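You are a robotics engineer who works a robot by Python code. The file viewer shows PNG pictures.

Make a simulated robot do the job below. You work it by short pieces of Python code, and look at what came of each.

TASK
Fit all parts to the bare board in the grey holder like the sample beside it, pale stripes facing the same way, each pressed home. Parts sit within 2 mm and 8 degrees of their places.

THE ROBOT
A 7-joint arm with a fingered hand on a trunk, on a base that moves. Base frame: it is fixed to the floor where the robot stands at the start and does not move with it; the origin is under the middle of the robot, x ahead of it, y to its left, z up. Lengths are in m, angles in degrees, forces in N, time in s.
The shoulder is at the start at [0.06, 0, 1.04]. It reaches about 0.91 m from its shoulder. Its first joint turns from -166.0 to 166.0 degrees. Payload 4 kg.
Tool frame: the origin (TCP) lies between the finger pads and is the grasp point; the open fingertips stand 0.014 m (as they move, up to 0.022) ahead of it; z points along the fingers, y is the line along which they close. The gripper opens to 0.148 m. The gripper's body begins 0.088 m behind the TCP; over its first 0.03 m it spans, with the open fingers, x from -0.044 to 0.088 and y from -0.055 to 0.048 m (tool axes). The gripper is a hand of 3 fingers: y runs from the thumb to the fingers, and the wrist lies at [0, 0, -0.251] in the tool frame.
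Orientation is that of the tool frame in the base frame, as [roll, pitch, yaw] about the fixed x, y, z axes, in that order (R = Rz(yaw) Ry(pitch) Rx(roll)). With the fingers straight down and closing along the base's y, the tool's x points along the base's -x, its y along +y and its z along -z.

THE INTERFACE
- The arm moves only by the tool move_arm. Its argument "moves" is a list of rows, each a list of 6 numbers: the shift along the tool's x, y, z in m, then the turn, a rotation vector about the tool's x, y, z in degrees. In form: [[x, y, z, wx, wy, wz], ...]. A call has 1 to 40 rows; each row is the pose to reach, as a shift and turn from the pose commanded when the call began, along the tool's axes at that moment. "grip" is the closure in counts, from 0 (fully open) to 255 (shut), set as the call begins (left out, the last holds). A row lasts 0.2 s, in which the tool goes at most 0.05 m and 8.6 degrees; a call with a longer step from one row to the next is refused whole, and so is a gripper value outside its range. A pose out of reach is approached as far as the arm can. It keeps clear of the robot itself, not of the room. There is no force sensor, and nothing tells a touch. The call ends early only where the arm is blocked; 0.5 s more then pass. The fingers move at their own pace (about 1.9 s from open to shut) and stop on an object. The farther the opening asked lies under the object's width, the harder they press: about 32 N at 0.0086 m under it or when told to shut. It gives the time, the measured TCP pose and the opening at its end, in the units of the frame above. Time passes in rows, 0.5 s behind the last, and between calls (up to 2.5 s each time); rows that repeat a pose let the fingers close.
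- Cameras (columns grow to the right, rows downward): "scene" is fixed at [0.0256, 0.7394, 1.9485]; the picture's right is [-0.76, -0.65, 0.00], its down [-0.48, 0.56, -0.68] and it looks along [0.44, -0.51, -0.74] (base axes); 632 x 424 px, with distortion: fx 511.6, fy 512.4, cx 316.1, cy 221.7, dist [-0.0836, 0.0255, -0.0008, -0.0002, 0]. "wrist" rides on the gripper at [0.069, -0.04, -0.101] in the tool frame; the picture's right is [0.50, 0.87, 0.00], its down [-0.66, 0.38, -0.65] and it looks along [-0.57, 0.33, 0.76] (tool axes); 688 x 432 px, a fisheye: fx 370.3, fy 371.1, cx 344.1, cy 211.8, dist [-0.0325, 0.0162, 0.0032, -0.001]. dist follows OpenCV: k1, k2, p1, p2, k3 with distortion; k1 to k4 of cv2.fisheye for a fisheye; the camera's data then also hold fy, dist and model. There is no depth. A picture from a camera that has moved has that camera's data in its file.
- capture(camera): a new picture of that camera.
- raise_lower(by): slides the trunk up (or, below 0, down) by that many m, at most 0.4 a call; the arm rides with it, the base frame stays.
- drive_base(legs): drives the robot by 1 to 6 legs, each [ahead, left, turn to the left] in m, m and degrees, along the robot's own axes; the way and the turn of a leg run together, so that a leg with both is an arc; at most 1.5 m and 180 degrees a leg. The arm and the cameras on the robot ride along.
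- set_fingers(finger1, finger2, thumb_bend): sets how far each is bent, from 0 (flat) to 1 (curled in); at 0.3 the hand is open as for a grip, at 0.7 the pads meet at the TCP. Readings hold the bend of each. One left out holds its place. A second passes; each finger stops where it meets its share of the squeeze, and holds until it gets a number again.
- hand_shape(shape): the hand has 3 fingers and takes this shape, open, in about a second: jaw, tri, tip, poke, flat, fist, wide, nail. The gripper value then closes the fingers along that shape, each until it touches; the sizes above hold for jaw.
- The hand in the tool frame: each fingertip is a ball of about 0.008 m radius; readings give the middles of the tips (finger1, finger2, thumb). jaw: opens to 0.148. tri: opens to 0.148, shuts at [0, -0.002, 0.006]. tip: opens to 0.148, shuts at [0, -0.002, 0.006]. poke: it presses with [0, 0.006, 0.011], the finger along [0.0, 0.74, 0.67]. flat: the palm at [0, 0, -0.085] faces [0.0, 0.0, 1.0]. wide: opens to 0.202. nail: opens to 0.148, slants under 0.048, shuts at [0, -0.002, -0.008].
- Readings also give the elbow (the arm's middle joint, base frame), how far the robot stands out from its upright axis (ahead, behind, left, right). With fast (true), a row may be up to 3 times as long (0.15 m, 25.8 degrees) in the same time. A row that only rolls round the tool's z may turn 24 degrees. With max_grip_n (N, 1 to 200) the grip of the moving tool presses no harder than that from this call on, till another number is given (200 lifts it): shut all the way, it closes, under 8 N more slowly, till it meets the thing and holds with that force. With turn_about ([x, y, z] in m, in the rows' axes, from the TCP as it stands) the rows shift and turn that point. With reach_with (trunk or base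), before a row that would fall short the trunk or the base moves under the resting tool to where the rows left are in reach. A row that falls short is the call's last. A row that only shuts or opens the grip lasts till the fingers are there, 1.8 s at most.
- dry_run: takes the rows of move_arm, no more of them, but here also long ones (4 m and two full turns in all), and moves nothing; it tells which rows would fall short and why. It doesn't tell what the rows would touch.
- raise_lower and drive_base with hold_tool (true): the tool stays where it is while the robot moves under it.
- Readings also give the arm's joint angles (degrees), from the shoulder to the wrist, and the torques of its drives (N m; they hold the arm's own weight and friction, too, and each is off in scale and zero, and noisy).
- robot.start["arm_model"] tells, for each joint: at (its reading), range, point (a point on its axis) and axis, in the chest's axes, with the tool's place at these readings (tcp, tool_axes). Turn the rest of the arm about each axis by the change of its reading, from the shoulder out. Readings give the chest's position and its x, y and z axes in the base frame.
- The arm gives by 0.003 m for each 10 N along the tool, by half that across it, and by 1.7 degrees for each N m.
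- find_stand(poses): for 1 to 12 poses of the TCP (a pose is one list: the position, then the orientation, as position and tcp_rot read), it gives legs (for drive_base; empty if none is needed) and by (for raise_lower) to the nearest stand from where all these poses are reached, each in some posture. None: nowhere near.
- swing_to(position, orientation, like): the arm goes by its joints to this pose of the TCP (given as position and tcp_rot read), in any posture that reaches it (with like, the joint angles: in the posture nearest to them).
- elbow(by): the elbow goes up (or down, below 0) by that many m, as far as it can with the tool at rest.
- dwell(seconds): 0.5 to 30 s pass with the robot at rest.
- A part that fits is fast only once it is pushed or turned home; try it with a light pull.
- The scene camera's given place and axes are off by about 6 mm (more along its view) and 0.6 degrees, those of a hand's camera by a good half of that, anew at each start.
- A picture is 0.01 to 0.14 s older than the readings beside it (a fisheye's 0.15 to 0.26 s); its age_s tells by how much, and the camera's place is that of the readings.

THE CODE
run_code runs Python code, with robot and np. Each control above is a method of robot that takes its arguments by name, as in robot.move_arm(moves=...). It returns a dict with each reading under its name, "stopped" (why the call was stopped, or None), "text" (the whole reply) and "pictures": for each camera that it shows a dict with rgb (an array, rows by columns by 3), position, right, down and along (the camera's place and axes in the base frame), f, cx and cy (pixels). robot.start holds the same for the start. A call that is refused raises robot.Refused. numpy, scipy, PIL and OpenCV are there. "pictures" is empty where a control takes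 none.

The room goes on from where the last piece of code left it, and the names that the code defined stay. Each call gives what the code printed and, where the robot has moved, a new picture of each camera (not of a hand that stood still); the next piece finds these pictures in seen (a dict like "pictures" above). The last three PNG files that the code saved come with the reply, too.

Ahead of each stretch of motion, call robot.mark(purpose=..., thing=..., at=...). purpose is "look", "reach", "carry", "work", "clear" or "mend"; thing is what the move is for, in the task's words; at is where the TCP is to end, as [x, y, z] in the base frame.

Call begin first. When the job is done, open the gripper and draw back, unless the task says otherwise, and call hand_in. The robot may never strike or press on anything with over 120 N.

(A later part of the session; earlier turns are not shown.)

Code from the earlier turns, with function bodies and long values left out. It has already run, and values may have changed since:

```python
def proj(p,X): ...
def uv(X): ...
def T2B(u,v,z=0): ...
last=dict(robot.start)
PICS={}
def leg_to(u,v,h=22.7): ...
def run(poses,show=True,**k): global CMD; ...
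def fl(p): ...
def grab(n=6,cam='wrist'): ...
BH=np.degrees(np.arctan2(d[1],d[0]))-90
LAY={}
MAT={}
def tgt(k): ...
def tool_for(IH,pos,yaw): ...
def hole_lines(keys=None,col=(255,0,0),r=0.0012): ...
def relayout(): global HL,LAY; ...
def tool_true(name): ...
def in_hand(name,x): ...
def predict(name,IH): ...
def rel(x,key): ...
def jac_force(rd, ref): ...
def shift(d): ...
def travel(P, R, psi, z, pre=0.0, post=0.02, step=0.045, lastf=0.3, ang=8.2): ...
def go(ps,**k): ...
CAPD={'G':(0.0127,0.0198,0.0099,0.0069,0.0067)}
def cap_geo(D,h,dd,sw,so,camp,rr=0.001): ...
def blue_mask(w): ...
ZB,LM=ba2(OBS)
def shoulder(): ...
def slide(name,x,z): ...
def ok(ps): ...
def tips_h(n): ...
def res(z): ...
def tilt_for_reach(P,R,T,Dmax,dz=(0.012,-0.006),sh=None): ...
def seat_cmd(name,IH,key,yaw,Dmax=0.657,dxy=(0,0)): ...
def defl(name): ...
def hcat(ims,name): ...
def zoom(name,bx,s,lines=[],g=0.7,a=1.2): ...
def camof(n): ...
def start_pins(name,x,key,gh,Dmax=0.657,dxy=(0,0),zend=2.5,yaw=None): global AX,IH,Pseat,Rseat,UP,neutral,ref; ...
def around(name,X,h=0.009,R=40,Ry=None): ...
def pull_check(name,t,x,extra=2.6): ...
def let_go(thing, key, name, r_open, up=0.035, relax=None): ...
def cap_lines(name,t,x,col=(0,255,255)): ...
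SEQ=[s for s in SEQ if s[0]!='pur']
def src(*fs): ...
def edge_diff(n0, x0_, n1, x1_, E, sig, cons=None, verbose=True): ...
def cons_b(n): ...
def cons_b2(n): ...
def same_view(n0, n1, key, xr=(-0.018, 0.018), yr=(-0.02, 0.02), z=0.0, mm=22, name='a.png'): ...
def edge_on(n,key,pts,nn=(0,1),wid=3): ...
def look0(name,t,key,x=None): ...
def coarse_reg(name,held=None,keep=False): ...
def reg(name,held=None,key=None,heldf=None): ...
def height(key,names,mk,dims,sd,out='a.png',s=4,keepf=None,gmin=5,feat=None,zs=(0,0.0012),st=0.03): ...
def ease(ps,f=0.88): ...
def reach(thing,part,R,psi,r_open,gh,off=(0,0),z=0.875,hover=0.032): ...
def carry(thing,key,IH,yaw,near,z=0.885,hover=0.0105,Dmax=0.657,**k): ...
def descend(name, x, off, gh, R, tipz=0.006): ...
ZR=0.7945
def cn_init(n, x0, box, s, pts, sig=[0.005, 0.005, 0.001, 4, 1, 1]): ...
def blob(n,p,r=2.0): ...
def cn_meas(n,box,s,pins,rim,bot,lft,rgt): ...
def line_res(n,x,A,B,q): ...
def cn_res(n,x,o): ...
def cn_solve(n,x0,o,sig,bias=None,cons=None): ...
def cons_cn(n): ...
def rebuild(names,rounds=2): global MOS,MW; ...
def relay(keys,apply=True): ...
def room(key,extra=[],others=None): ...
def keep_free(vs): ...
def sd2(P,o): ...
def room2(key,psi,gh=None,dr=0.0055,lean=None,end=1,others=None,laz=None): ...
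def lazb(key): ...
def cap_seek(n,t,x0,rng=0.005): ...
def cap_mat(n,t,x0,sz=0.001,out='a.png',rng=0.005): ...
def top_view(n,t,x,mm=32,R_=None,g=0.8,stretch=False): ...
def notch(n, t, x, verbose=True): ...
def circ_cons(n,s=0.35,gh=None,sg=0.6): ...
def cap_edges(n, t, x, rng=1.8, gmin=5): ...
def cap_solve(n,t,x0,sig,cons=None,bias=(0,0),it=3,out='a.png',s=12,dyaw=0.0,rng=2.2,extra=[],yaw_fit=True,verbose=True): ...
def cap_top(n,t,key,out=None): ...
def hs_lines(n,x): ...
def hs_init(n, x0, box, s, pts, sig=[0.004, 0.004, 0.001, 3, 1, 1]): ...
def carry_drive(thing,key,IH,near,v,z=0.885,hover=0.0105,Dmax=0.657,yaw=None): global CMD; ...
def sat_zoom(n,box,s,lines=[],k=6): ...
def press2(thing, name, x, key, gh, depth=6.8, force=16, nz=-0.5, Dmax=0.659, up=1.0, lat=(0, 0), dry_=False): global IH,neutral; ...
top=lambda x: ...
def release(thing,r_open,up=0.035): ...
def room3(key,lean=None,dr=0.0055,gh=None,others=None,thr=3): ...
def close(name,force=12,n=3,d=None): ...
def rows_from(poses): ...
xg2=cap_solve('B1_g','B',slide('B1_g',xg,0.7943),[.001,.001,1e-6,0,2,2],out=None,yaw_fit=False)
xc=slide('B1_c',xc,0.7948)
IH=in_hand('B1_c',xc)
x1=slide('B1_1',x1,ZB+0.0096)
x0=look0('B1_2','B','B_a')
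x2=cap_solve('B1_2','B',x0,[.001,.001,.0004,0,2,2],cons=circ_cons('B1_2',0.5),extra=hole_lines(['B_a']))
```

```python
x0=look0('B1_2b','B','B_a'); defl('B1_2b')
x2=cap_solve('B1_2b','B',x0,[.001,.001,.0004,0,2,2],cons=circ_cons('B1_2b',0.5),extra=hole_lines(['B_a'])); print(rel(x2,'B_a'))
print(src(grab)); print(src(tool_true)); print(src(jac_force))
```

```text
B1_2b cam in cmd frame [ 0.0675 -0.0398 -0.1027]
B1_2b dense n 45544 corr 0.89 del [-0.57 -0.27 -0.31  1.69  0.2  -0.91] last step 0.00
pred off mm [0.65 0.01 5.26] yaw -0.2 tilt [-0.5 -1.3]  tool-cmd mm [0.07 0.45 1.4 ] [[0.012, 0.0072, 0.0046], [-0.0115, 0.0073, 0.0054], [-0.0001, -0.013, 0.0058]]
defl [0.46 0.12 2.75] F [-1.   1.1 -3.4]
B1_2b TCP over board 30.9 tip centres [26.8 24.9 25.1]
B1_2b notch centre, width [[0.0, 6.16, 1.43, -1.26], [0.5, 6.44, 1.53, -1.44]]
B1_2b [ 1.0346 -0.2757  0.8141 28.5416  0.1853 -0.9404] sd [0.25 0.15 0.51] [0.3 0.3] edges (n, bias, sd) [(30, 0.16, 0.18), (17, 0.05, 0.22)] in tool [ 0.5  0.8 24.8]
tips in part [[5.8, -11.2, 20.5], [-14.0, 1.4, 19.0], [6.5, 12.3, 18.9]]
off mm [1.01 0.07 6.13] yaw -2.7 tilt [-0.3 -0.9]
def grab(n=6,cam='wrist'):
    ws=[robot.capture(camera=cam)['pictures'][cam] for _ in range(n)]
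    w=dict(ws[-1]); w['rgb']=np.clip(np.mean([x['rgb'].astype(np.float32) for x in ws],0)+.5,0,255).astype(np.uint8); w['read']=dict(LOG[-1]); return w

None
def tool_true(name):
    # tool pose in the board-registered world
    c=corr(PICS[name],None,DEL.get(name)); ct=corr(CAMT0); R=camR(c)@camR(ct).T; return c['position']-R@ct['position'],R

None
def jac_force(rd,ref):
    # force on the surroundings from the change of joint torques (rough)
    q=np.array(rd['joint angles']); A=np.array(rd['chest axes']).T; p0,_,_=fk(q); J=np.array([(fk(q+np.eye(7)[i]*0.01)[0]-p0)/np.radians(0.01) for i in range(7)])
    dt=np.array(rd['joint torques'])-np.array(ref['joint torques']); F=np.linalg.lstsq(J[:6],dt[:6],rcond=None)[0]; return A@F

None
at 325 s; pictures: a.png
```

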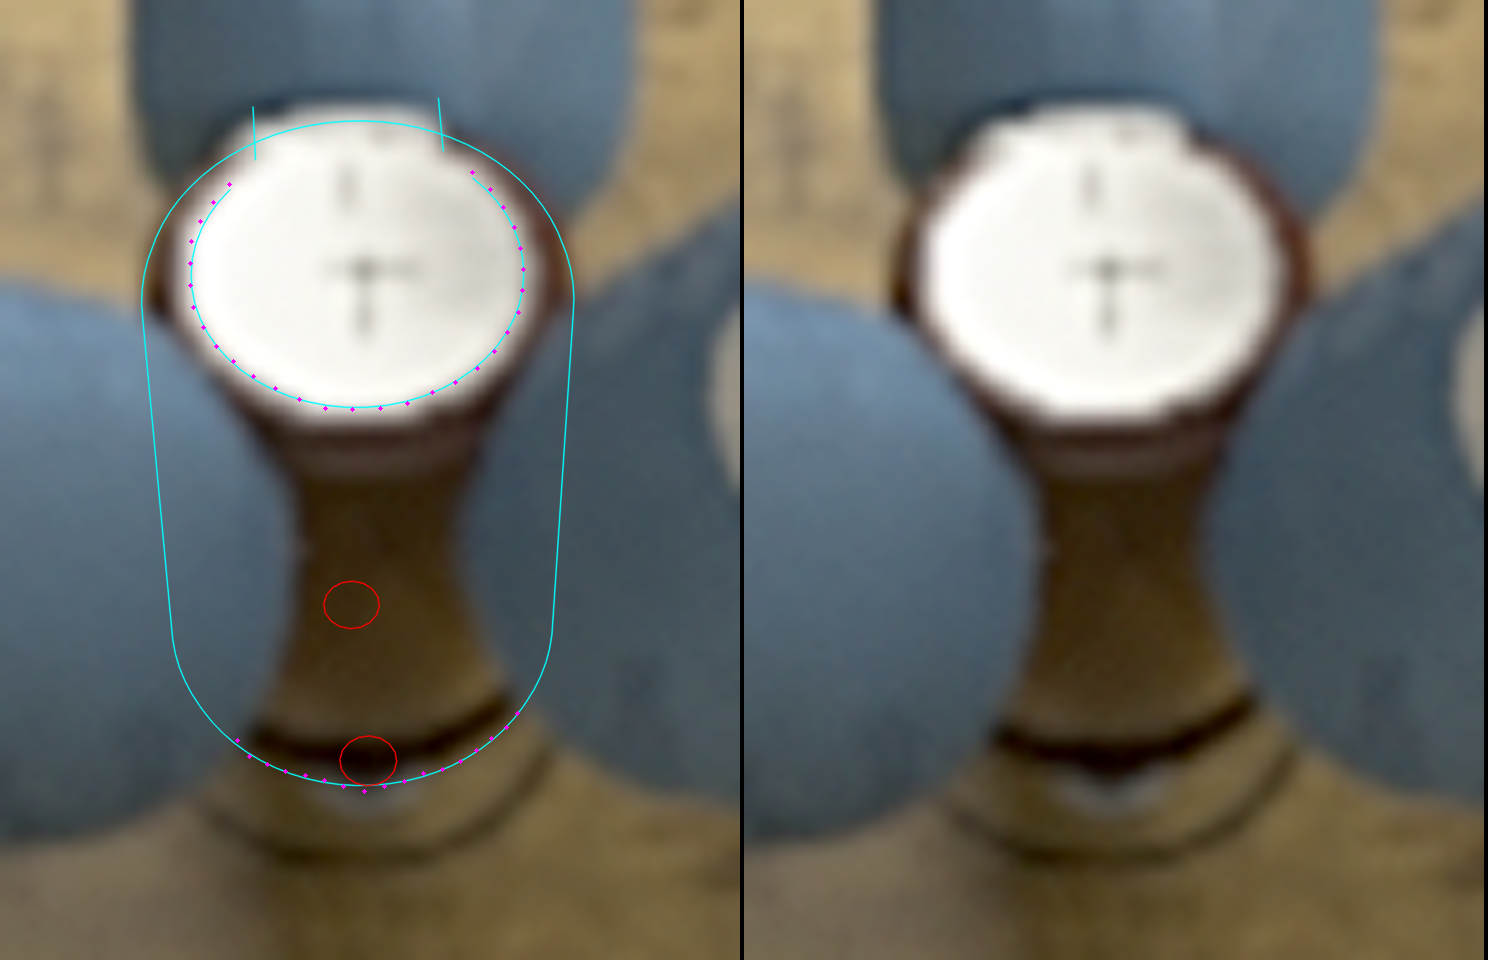

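```python
robot.mark(purpose='work',thing='brown capacitor',at=fl(tool_true('B1_2')[0]-[0,0,0.0055]))
ps=[shift([-0.0002,0,-0.0012]),shift([-0.0003,0,-0.0023]),shift([-0.0003,0,-0.0024])]; ok(ps); run(ps)
x0=look0('B1_3','B','B_a'); defl('B1_3')
x3=cap_solve('B1_3','B',x0,[.001,.001,.0004,0,2,2],cons=circ_cons('B1_3',0.5),extra=hole_lines(['B_a'])); print(rel(x3,'B_a'))
```

```text
t 325.6 pos [1.0335, -0.2739, 0.8374] rot [-179.9, -2.5, -4.2] gap 0.0105 stopped None 
  q [-0.1, 75.9, -47.1, 28.8, 45.3, 81.5, 96.2] base [0.325, -0.4382, 22.7] chest [0.3273, -0.4374, 1.0382]
B1_3 cam in cmd frame [ 0.0682 -0.0393 -0.1037]
B1_3 dense n 45041 corr 0.88 del [-1.38 -0.34 -0.2   2.13  0.88 -0.67] last step 0.00
pred off mm [0.78 0.09 3.65] yaw -0.3 tilt [-0.5 -1.3]  tool-cmd mm [0.49 0.51 2.2 ] [[0.012, 0.0072, 0.0046], [-0.0115, 0.0073, 0.0054], [-0.0001, -0.013, 0.0058]]
defl [0.87 0.19 3.54] F [-0.6  0.3 -5.2]
B1_3 TCP over board 29.3 tip centres [25.2 23.3 23.5]
B1_3 notch centre, width [[-0.25, 6.6, 1.32, -1.15], [0.25, 6.7, 1.49, -1.68]]
B1_3 [ 1.0342 -0.2757  0.8123 31.0238  0.0357 -0.5305] sd [0.23 0.14 0.43] [0.3 0.3] edges (n, bias, sd) [(30, 0.12, 0.15), (14, 0.02, 0.12)] in tool [ 0.1  1.  25. ]
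tips in part [[5.5, -11.6, 20.8], [-13.7, 1.9, 19.2], [7.4, 11.9, 19.2]]
off mm [0.68 0.28 4.3 ] yaw -0.3 tilt [-0.2 -0.5]
at 326 s; pictures: scene, wrist, a.png
```

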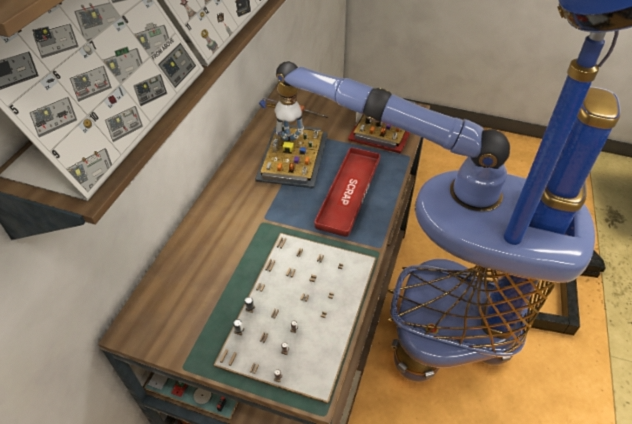

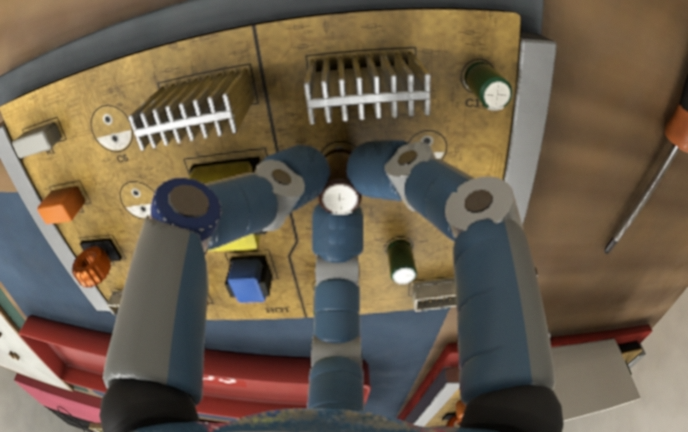

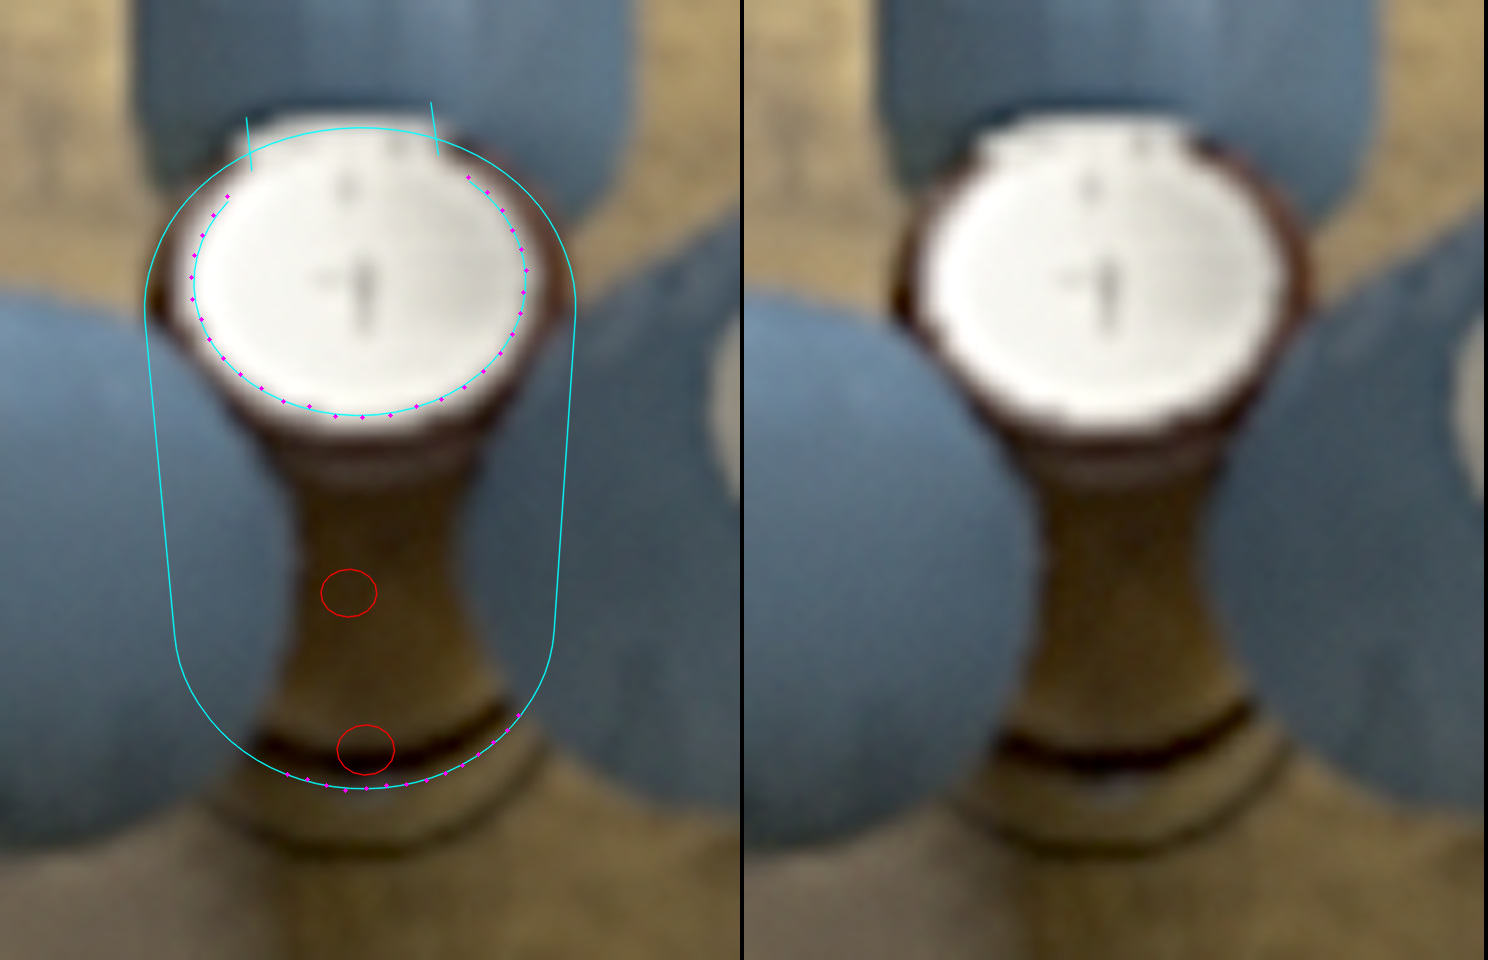

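```python
x3=slide('B1_3',x3,ZB+0.0040)
press2('brown capacitor','B1_3',x3,'B_a',0.020,depth=7.2,force=18,lat=(0.0002,0.0001),Dmax=0.659)
x0=look0('B1_4','B','B_a'); defl('B1_4')
x4=cap_solve('B1_4','B',x0,[.001,.001,.0008,0,2,2],cons=circ_cons('B1_4',0.5),extra=hole_lines(['B_a'])); print(rel(x4,'B_a'))
cap_top('B1_4','B','B_a')
```

```text
left to the fingers 0.5 deg; turn 0.1; shift [ 0.73 -0.1  -8.5 ]
t 326.9 pos [1.0327, -0.2746, 0.8334] rot [-180.0, -2.1, -4.3] gap 0.0118 stopped None 
  q [0.9, 77.3, -46.7, 26.2, 45.3, 82.4, 97.1] base [0.325, -0.4382, 22.7] chest [0.3266, -0.4382, 1.039]
B1_4 cam in cmd frame [ 0.0688 -0.0394 -0.1071]
B1_4 dense n 44033 corr 0.88 del [-1.3  -0.04  0.38  1.51  0.79 -0.12] last step 0.00
pred off mm [ 0.37  0.25 -0.95] yaw -0.2 tilt [-0.  -0.2]  tool-cmd mm [-0.25  0.47  5.83] [[0.012, 0.0072, 0.0046], [-0.011, 0.0065, 0.006], [-0.0002, -0.0109, 0.0055]]
defl [0.14 0.15 6.33] F [ -1.1   1.8 -13.7]
B1_4 TCP over board 24.3 tip centres [20.2 17.9 18.8]
B1_4 notch centre, width [[-0.25, 6.5, 1.58, -1.43], [0.0, 6.85, 1.85, -1.57]]
B1_4 [ 1.0342 -0.2761  0.8088 30.6912 -0.2946  0.0652] sd [0.38 0.17 0.46] [0.4 0.6] edges (n, bias, sd) [(30, 0.06, 0.14), (7, 0.05, 0.1)] in tool [ 0.1  1.3 23.6]
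tips in part [[5.6, -11.3, 19.4], [-12.8, 2.4, 17.1], [6.0, 10.5, 18.1]]
off mm [ 0.39 -0.02  0.77] yaw -0.6 tilt [-0.2  0.2]
B1_4 foot [-0.07  0.12] top [-0.04  0.12]
at 327 s; pictures: scene, wrist, a.png
```

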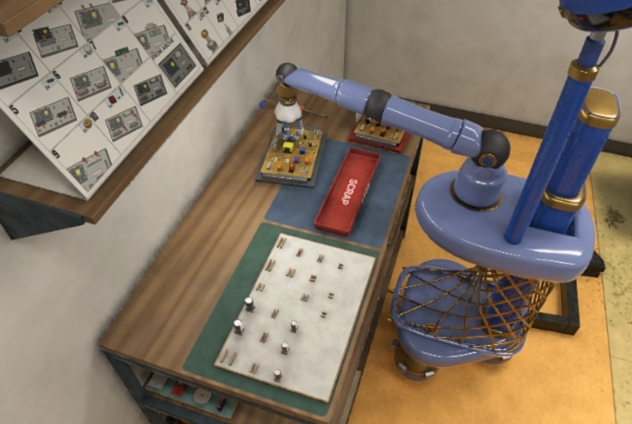

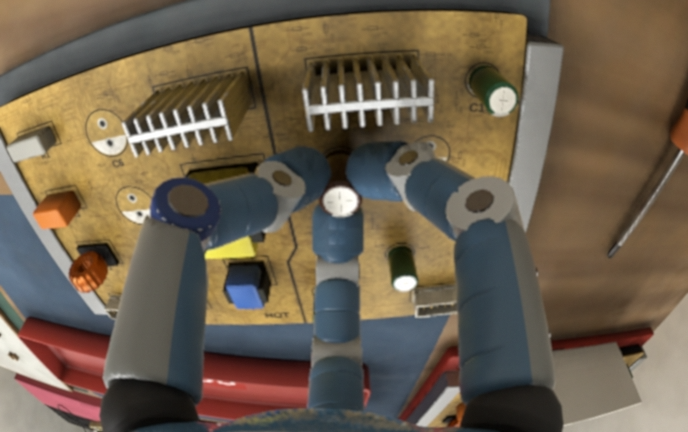

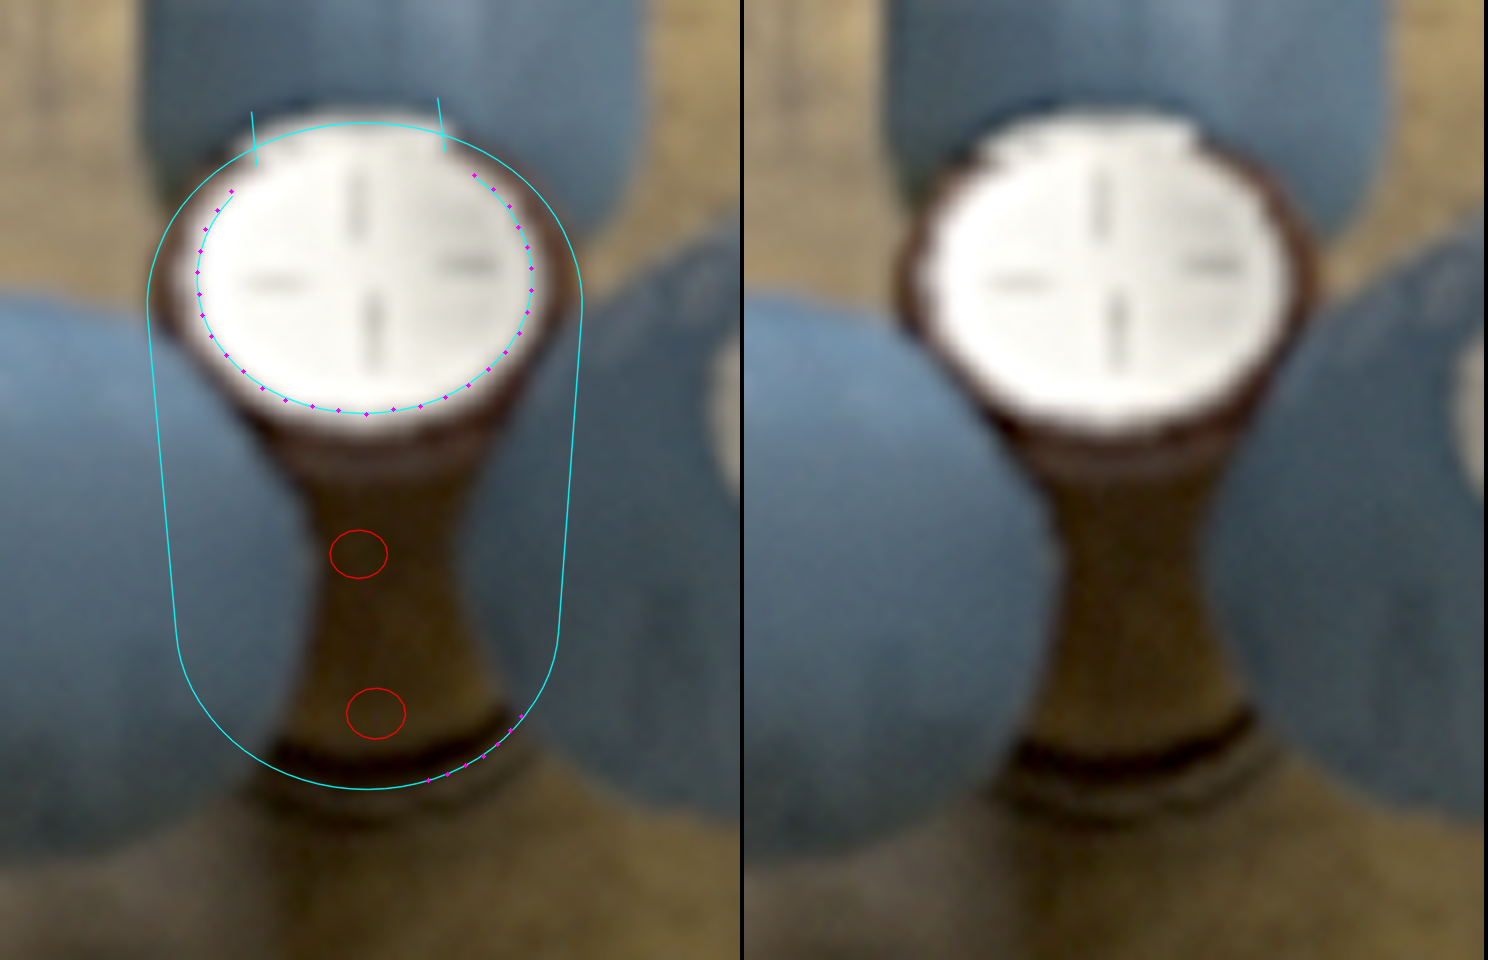

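```python
xs=np.r_[tgt('B_a'),BH,0,0]
rose,n=pull_check('B1_4','B',xs,extra=2.3)
cap_top(n,'B','B_a',out='a.png')
```

```text
B1_4u cam in cmd frame [ 0.0678 -0.0401 -0.0997]
B1_4u dense n 44019 corr 0.88 del [-0.12 -0.91  0.39  0.8   0.27  0.62] last step 0.00
rose 0.83
defl [ 0.3  -0.04 -1.47] F [0.6 1.1 2. ]
B1_4u TCP over board 25.1 tip centres [21.  18.7 19.6]
B1_4u foot [-0.    0.22] top [0.07 0.05]
at 328 s; pictures: scene, wrist, a.png
```

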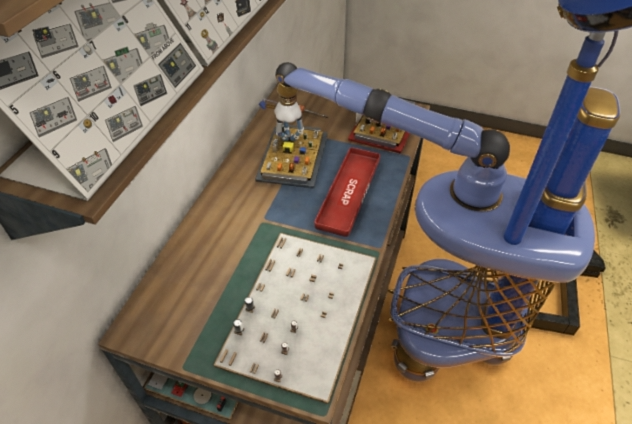

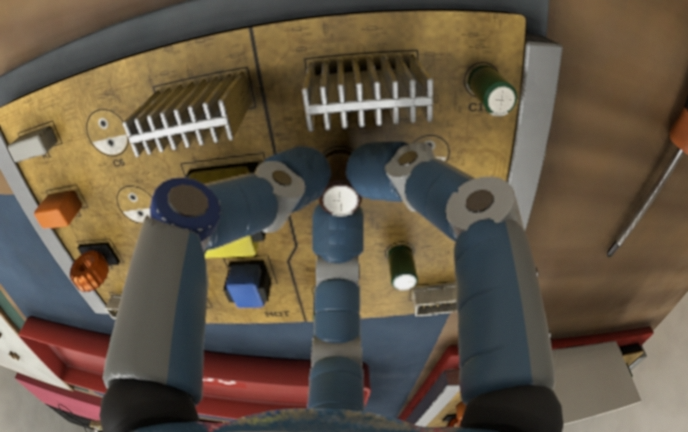

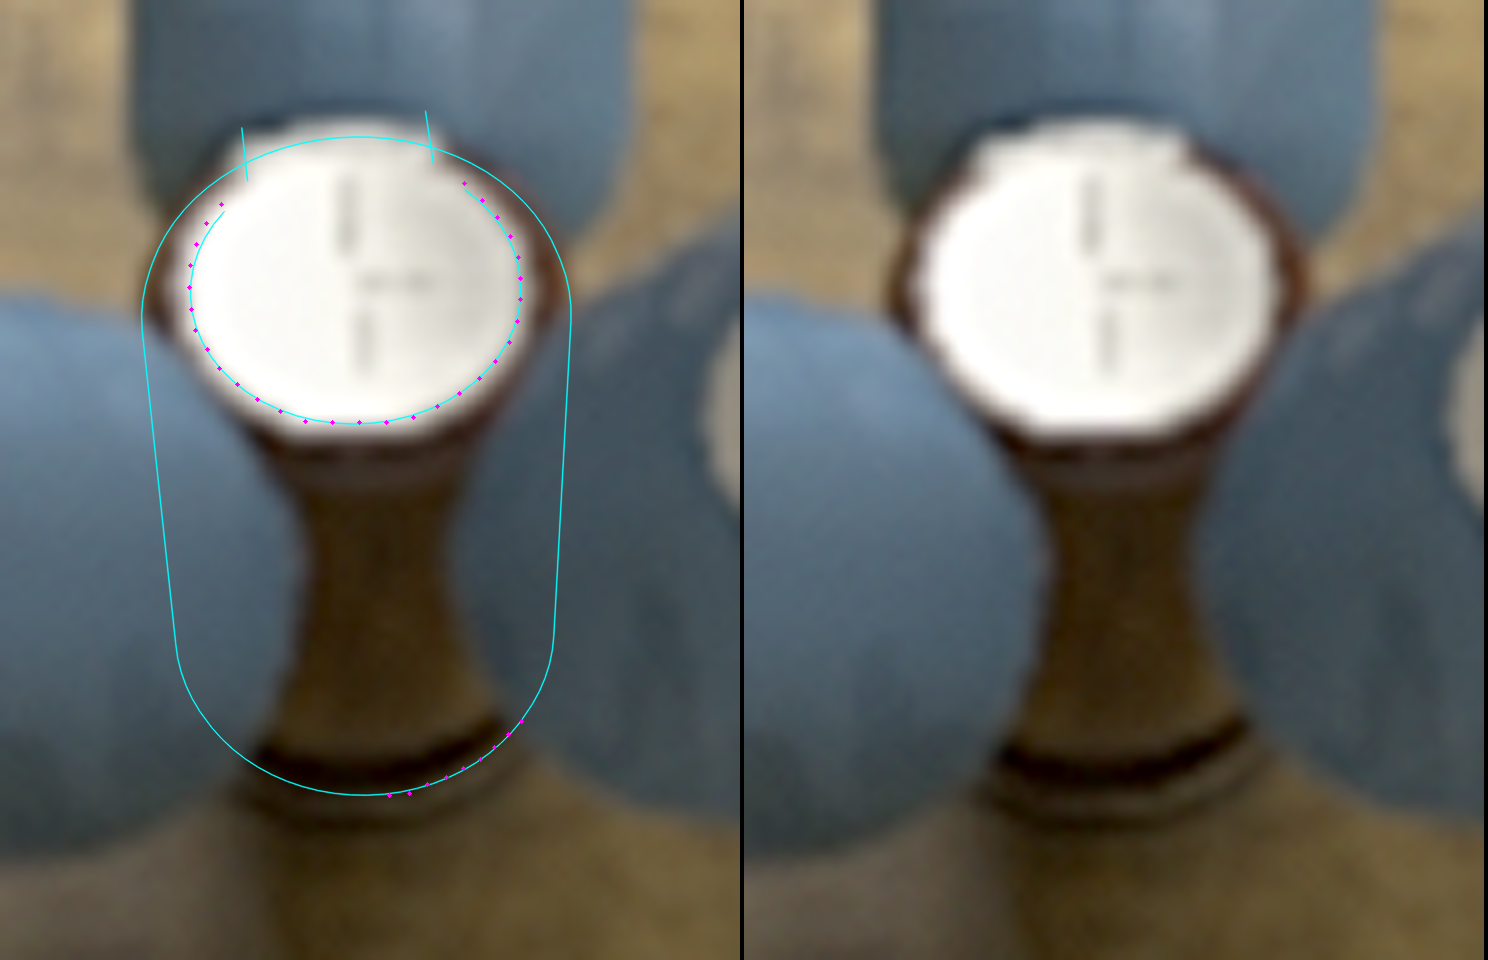

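```python
m=let_go('brown capacitor','B_a','B1_4',0.0195,up=0.04,relax=n)
cap_top(m,'B','B_a',out='a.png')
print({k:np.round(v,4) for k,v in MAT.items() if k[0] in 'BK'})
for k in('B_b','B_c','B_d'): room3(k,gh=0.0205)
for k in('K_near','K_far'): room3(k,gh=0.030)
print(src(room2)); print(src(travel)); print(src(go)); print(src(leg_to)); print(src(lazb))
```

```text
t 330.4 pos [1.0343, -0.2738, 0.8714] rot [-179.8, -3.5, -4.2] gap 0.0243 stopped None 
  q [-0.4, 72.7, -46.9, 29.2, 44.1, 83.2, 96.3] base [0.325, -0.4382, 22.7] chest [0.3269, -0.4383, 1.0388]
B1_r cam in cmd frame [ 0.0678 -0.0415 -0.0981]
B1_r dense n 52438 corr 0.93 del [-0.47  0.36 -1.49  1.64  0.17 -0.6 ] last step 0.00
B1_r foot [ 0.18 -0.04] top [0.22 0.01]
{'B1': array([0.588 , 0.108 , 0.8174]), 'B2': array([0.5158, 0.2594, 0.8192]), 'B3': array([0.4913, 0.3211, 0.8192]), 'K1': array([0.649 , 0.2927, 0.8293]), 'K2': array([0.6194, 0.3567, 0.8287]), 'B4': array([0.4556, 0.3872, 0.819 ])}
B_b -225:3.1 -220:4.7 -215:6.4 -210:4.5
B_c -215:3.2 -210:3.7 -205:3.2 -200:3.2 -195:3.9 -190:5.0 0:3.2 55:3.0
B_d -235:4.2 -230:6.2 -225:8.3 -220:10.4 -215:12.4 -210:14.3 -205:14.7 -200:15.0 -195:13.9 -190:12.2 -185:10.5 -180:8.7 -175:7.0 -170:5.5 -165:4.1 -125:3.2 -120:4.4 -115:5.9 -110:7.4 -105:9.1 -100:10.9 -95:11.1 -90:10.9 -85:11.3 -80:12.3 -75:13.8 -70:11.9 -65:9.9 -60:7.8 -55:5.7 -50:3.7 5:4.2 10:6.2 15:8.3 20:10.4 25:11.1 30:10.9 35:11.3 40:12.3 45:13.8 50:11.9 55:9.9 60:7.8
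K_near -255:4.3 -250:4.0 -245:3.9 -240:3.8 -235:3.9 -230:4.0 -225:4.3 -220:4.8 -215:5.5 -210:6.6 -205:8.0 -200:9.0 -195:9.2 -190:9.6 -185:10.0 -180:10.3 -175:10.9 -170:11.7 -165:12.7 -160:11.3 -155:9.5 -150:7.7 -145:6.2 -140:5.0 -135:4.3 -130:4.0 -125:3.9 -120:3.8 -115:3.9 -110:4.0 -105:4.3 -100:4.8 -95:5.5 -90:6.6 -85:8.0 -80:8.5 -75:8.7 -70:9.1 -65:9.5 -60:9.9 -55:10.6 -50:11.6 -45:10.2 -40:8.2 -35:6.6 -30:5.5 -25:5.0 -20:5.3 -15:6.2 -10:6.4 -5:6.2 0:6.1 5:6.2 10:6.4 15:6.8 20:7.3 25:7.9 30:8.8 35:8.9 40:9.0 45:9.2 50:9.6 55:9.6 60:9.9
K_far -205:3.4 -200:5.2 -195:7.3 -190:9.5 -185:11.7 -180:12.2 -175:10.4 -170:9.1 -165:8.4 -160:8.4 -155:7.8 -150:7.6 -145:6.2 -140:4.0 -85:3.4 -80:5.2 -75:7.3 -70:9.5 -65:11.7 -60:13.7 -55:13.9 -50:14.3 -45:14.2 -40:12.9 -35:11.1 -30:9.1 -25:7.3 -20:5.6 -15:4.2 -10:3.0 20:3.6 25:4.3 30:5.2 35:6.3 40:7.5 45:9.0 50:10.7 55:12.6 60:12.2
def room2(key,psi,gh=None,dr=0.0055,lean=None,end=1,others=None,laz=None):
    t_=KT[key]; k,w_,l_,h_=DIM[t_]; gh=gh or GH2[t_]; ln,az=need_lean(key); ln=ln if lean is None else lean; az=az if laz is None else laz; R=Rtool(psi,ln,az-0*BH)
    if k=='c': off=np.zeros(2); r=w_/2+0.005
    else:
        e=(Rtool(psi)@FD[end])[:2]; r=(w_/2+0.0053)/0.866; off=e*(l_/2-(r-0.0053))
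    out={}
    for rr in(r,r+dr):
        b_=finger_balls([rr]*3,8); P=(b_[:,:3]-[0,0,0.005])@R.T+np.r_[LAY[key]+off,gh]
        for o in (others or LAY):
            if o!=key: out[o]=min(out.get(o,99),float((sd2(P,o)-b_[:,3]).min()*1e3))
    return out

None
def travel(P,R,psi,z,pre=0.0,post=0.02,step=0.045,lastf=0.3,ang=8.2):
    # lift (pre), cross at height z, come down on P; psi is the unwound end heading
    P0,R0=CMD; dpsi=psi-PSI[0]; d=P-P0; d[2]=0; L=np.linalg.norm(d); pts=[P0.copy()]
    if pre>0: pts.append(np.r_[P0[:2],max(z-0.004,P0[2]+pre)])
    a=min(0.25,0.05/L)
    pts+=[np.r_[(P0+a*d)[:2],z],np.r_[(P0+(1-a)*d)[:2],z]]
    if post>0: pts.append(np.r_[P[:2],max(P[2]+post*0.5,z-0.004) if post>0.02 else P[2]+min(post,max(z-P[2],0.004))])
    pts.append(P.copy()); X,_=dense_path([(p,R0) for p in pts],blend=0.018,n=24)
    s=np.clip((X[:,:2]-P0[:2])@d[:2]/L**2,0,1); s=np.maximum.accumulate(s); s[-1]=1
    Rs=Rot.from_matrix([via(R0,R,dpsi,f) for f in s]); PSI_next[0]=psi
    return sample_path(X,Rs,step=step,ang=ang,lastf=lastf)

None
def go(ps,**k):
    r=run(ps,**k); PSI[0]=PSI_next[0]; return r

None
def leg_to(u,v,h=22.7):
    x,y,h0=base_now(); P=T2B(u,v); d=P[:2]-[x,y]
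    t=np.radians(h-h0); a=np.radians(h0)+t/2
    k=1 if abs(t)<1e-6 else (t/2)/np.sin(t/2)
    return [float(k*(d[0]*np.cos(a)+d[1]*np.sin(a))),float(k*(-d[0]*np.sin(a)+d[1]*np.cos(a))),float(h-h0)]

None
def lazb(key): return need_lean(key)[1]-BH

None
at 330 s; pictures: scene, wrist, a.png
```

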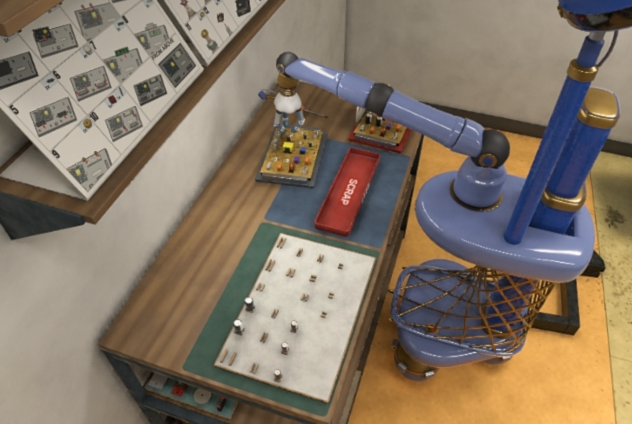

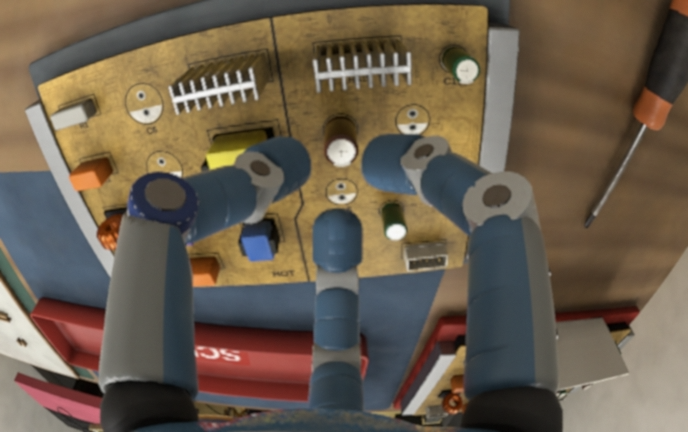

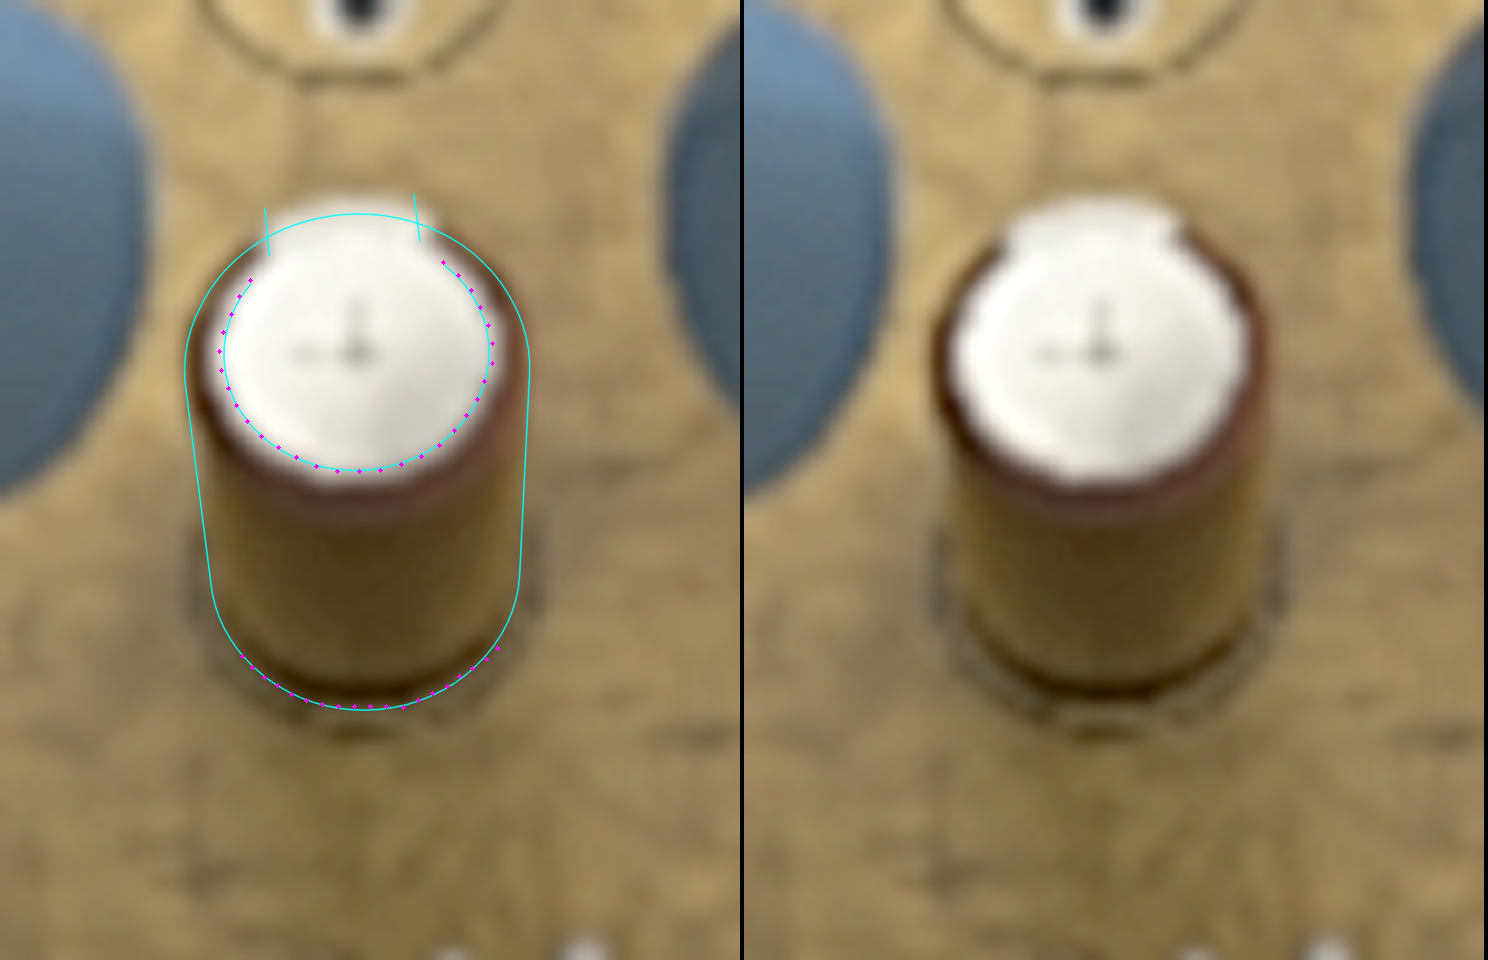

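```python
import types
names=['B1_h','B1_g','G2_h','G2_g','hs2_h','hs2_g','G3_h','G3_g','con2_h','con2_g','blue_h','yel_h','pur_h','w1']
for p_ in ['K1','K2','B2','B3','B4']:
    o=[]
    for n_ in names:
        c=camof(n_); q=proj(c,MAT[p_])[0]; d=np.linalg.norm(c['position']-MAT[p_])
        if 15<q[0]<673 and 15<q[1]<417:
            bm=blue_mask(PICS[n_])[int(q[1])-6:int(q[1])+6,int(q[0])-6:int(q[0])+6].mean()
            o.append('%s(%d,%d d%.2f b%.1f)'%(n_,q[0],q[1],d,bm))
    print(p_,' '.join(o))
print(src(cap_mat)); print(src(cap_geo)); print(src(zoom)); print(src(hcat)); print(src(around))
```

```text
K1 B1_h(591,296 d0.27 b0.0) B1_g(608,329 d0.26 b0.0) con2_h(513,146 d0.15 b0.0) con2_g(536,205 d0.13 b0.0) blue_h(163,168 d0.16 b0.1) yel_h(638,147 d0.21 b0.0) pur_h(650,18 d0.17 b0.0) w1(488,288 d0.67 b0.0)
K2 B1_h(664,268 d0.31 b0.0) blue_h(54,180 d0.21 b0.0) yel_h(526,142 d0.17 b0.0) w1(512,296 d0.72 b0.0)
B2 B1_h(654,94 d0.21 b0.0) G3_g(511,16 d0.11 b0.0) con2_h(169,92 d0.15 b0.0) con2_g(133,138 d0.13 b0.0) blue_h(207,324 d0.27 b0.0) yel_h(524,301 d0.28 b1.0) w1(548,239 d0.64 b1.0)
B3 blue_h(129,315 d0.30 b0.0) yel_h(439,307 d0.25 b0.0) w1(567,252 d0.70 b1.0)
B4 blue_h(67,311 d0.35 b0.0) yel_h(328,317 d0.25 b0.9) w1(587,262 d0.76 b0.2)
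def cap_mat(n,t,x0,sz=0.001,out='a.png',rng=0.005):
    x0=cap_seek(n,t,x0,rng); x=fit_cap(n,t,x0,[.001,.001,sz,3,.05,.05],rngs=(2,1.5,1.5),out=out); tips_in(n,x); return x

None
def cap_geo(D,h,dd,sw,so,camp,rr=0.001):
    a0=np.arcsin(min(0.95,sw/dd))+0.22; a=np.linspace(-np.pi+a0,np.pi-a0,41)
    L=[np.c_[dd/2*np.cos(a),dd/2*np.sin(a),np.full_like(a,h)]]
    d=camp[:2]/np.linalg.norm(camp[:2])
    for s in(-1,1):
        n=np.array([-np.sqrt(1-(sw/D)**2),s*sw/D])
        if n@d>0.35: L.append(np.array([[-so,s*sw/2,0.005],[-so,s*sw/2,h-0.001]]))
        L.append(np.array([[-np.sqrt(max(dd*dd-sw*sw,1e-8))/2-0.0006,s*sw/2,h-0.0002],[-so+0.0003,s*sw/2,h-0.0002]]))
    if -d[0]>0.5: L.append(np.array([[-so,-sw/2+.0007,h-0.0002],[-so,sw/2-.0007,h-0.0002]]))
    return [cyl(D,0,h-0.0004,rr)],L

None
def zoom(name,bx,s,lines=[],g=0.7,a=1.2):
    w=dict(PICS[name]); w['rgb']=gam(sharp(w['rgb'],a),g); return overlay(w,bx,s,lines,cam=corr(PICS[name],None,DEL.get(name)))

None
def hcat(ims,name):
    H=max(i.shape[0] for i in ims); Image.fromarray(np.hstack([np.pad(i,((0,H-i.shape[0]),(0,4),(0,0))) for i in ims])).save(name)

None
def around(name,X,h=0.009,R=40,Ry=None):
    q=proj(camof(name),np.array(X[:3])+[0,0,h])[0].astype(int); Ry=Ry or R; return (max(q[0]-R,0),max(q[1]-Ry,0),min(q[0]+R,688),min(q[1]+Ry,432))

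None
at 330 s; pictures: none, as the robot has not moved
```

```python
ns=['con2_h','con2_g','blue_h']
vs=[(PICS[n_],camof(n_),None,None) for n_ in ns]
CAPD['K']=(0.0198,0.0345,0.0152,0.0088,0.0104)
x0=np.r_[MAT['K1'][:2]+[0.002,0.001],ZR,202,0,0]
res_=[]
ims=[]
for n_ in ns:
    xk=cap_seek(n_,'K',x0,0.006); print(n_,xk)
    ims.append(zoom(n_,around(n_,xk,0.017,42),7,cap_lines(n_,'K',xk))); res_.append(xk)
hcat(ims,'a.png')
```

```text
con2_h [  0.6495   0.2919   0.7945 202.       0.       0.    ]
con2_g [  0.6498   0.2946   0.7945 202.       0.       0.    ]
blue_h [  0.6549   0.2913   0.7945 202.       0.       0.    ]
at 330 s; pictures: a.png
```

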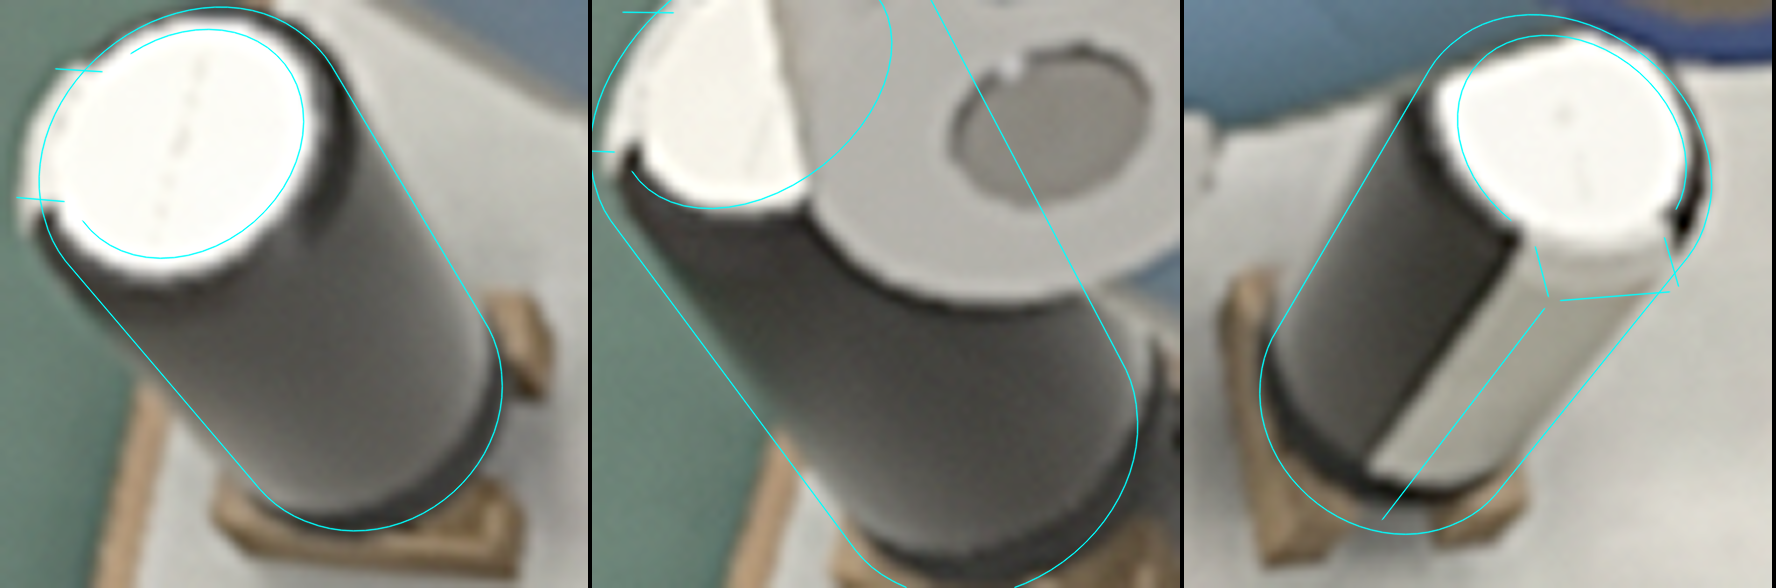

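```python
ims=[]
for p_,t_,n_ in [('B2','B','con2_h'),('B2','B','con2_g'),('K2','K','yel_h'),('B3','B','yel_h'),('B4','B','blue_h'),('B3','B','blue_h')]:
    x0=np.r_[MAT[p_][:2]+[0.002,0.002],ZR,202 if p_=='B4' else 22,0,0]; xk=cap_seek(n_,t_,x0,0.007); print(p_,n_,xk[:2])
    ims.append(zoom(n_,around(n_,xk,0.013,32,40),5,cap_lines(n_,t_,xk)))
hcat(ims,'a.png')
MAT0={k:v.copy() for k,v in MAT.items()}
def sh_at(v): 
    s=shoulder(); return s+np.r_[(T2B(0.133,v)-T2B(*uv(np.array(last['chest position']))[0][:2]))[:2],0]
def lean_need(v,P,zs,D=0.657):
    s=sh_at(v); d=(P-s)[:2]; L=np.linalg.norm(d); az=np.degrees(np.arctan2(d[1],d[0]))
    for ln in np.arange(0,30,0.1):
        if max(np.hypot(L-0.251*np.sin(np.radians(ln)),z+0.251*np.cos(np.radians(ln))-s[2]) for z in zs)<=D: break
    return round(ln,1),round(az),round(L,3)
print(shoulder(),uv(np.array(last['chest position'])))
for v in(-0.30,-0.32,-0.335,-0.35,-0.365,-0.38,-0.42,-0.44):
    print(v,'K1',lean_need(v,np.array([0.652,0.293,0]),(0.83,0.865)),'K2',lean_need(v,np.array([0.622,0.358,0]),(0.83,0.865)),'B4',lean_need(v,np.array([0.459,0.389,0]),(0.82,0.853)),'B3',lean_need(v,np.array([0.4945,0.3235,0]),(0.82,0.853)),'Kn',lean_need(v,tgt('K_near'),(0.838,0.858)),'Kf',lean_need(v,tgt('K_far'),(0.838,0.858)),'Bc',lean_need(v,tgt('B_c'),(0.828,0.848)))
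print('R',[(k,lean_need(-0.531,tgt(k),(0.828,0.848))) for k in('B_b','B_c','B_d','K_far','K_near')])
```

```text
B2 con2_h [0.5195 0.2613]
B2 con2_g [0.5198 0.2631]
K2 yel_h [0.6225 0.3598]
B3 yel_h [0.4947 0.3236]
B4 blue_h [0.4644 0.3834]
B3 blue_h [0.4962 0.3281]
[ 0.3823 -0.4152  1.0388] [[ 0.1324 -0.5305  1.0388]]
-0.3 K1 (np.float64(0.0), 54, np.float64(0.611)) K2 (np.float64(0.0), 60, np.float64(0.649)) B4 (np.float64(0.0), 74, np.float64(0.614)) B3 (np.float64(0.0), 69, np.float64(0.563)) Kn (np.float64(5.8), 1, np.float64(0.678)) Kf (np.float64(14.0), 2, np.float64(0.715)) Bc (np.float64(13.1), -7, np.float64(0.712))
-0.32 K1 (np.float64(0.0), 56, np.float64(0.622)) K2 (np.float64(2.1), 61, np.float64(0.662)) B4 (np.float64(0.0), 76, np.float64(0.63)) B3 (np.float64(0.0), 70, np.float64(0.577)) Kn (np.float64(4.1), 2, np.float64(0.671)) Kf (np.float64(12.5), 4, np.float64(0.708)) Bc (np.float64(10.9), -6, np.float64(0.702))
-0.335 K1 (np.float64(0.0), 57, np.float64(0.63)) K2 (np.float64(4.3), 62, np.float64(0.671)) B4 (np.float64(0.0), 76, np.float64(0.642)) B3 (np.float64(0.0), 71, np.float64(0.589)) Kn (np.float64(3.0), 4, np.float64(0.666)) Kf (np.float64(11.4), 5, np.float64(0.703)) Bc (np.float64(9.3), -5, np.float64(0.695))
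-0.35 K1 (np.float64(0.0), 58, np.float64(0.639)) K2 (np.float64(6.4), 63, np.float64(0.681)) B4 (np.float64(0.1), 77, np.float64(0.654)) B3 (np.float64(0.0), 72, np.float64(0.6)) Kn (np.float64(1.9), 5, np.float64(0.661)) Kf (np.float64(10.4), 6, np.float64(0.699)) Bc (np.float64(7.7), -4, np.float64(0.688))
-0.365 K1 (np.float64(0.0), 59, np.float64(0.648)) K2 (np.float64(8.7), 64, np.float64(0.69)) B4 (np.float64(2.9), 78, np.float64(0.666)) B3 (np.float64(0.0), 73, np.float64(0.612)) Kn (np.float64(0.9), 6, np.float64(0.657)) Kf (np.float64(9.5), 7, np.float64(0.695)) Bc (np.float64(6.2), -3, np.float64(0.681))
-0.38 K1 (np.float64(1.0), 60, np.float64(0.657)) K2 (np.float64(10.9), 65, np.float64(0.7)) B4 (np.float64(5.7), 79, np.float64(0.679)) B3 (np.float64(0.0), 74, np.float64(0.623)) Kn (np.float64(0.0), 7, np.float64(0.653)) Kf (np.float64(8.6), 9, np.float64(0.691)) Bc (np.float64(4.8), -1, np.float64(0.675))
-0.42 K1 (np.float64(6.7), 63, np.float64(0.682)) K2 (np.float64(17.2), 67, np.float64(0.728)) B4 (np.float64(13.3), 80, np.float64(0.712)) B3 (np.float64(0.3), 76, np.float64(0.655)) Kn (np.float64(0.0), 11, np.float64(0.643)) Kf (np.float64(6.7), 12, np.float64(0.682)) Bc (np.float64(1.3), 2, np.float64(0.66))
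-0.44 K1 (np.float64(9.6), 64, np.float64(0.695)) K2 (np.float64(20.5), 68, np.float64(0.742)) B4 (np.float64(17.3), 81, np.float64(0.729)) B3 (np.float64(4.0), 77, np.float64(0.671)) Kn (np.float64(0.0), 12, np.float64(0.639)) Kf (np.float64(5.9), 14, np.float64(0.679)) Bc (np.float64(0.0), 3, np.float64(0.653))
R [('B_b', (np.float64(6.0), 9, np.float64(0.68))), ('B_c', (np.float64(0.0), 11, np.float64(0.629))), ('B_d', (np.float64(0.4), 7, np.float64(0.656))), ('K_far', (np.float64(3.7), 21, np.float64(0.67))), ('K_near', (np.float64(0.0), 21, np.float64(0.63)))]
at 330 s; pictures: a.png
```

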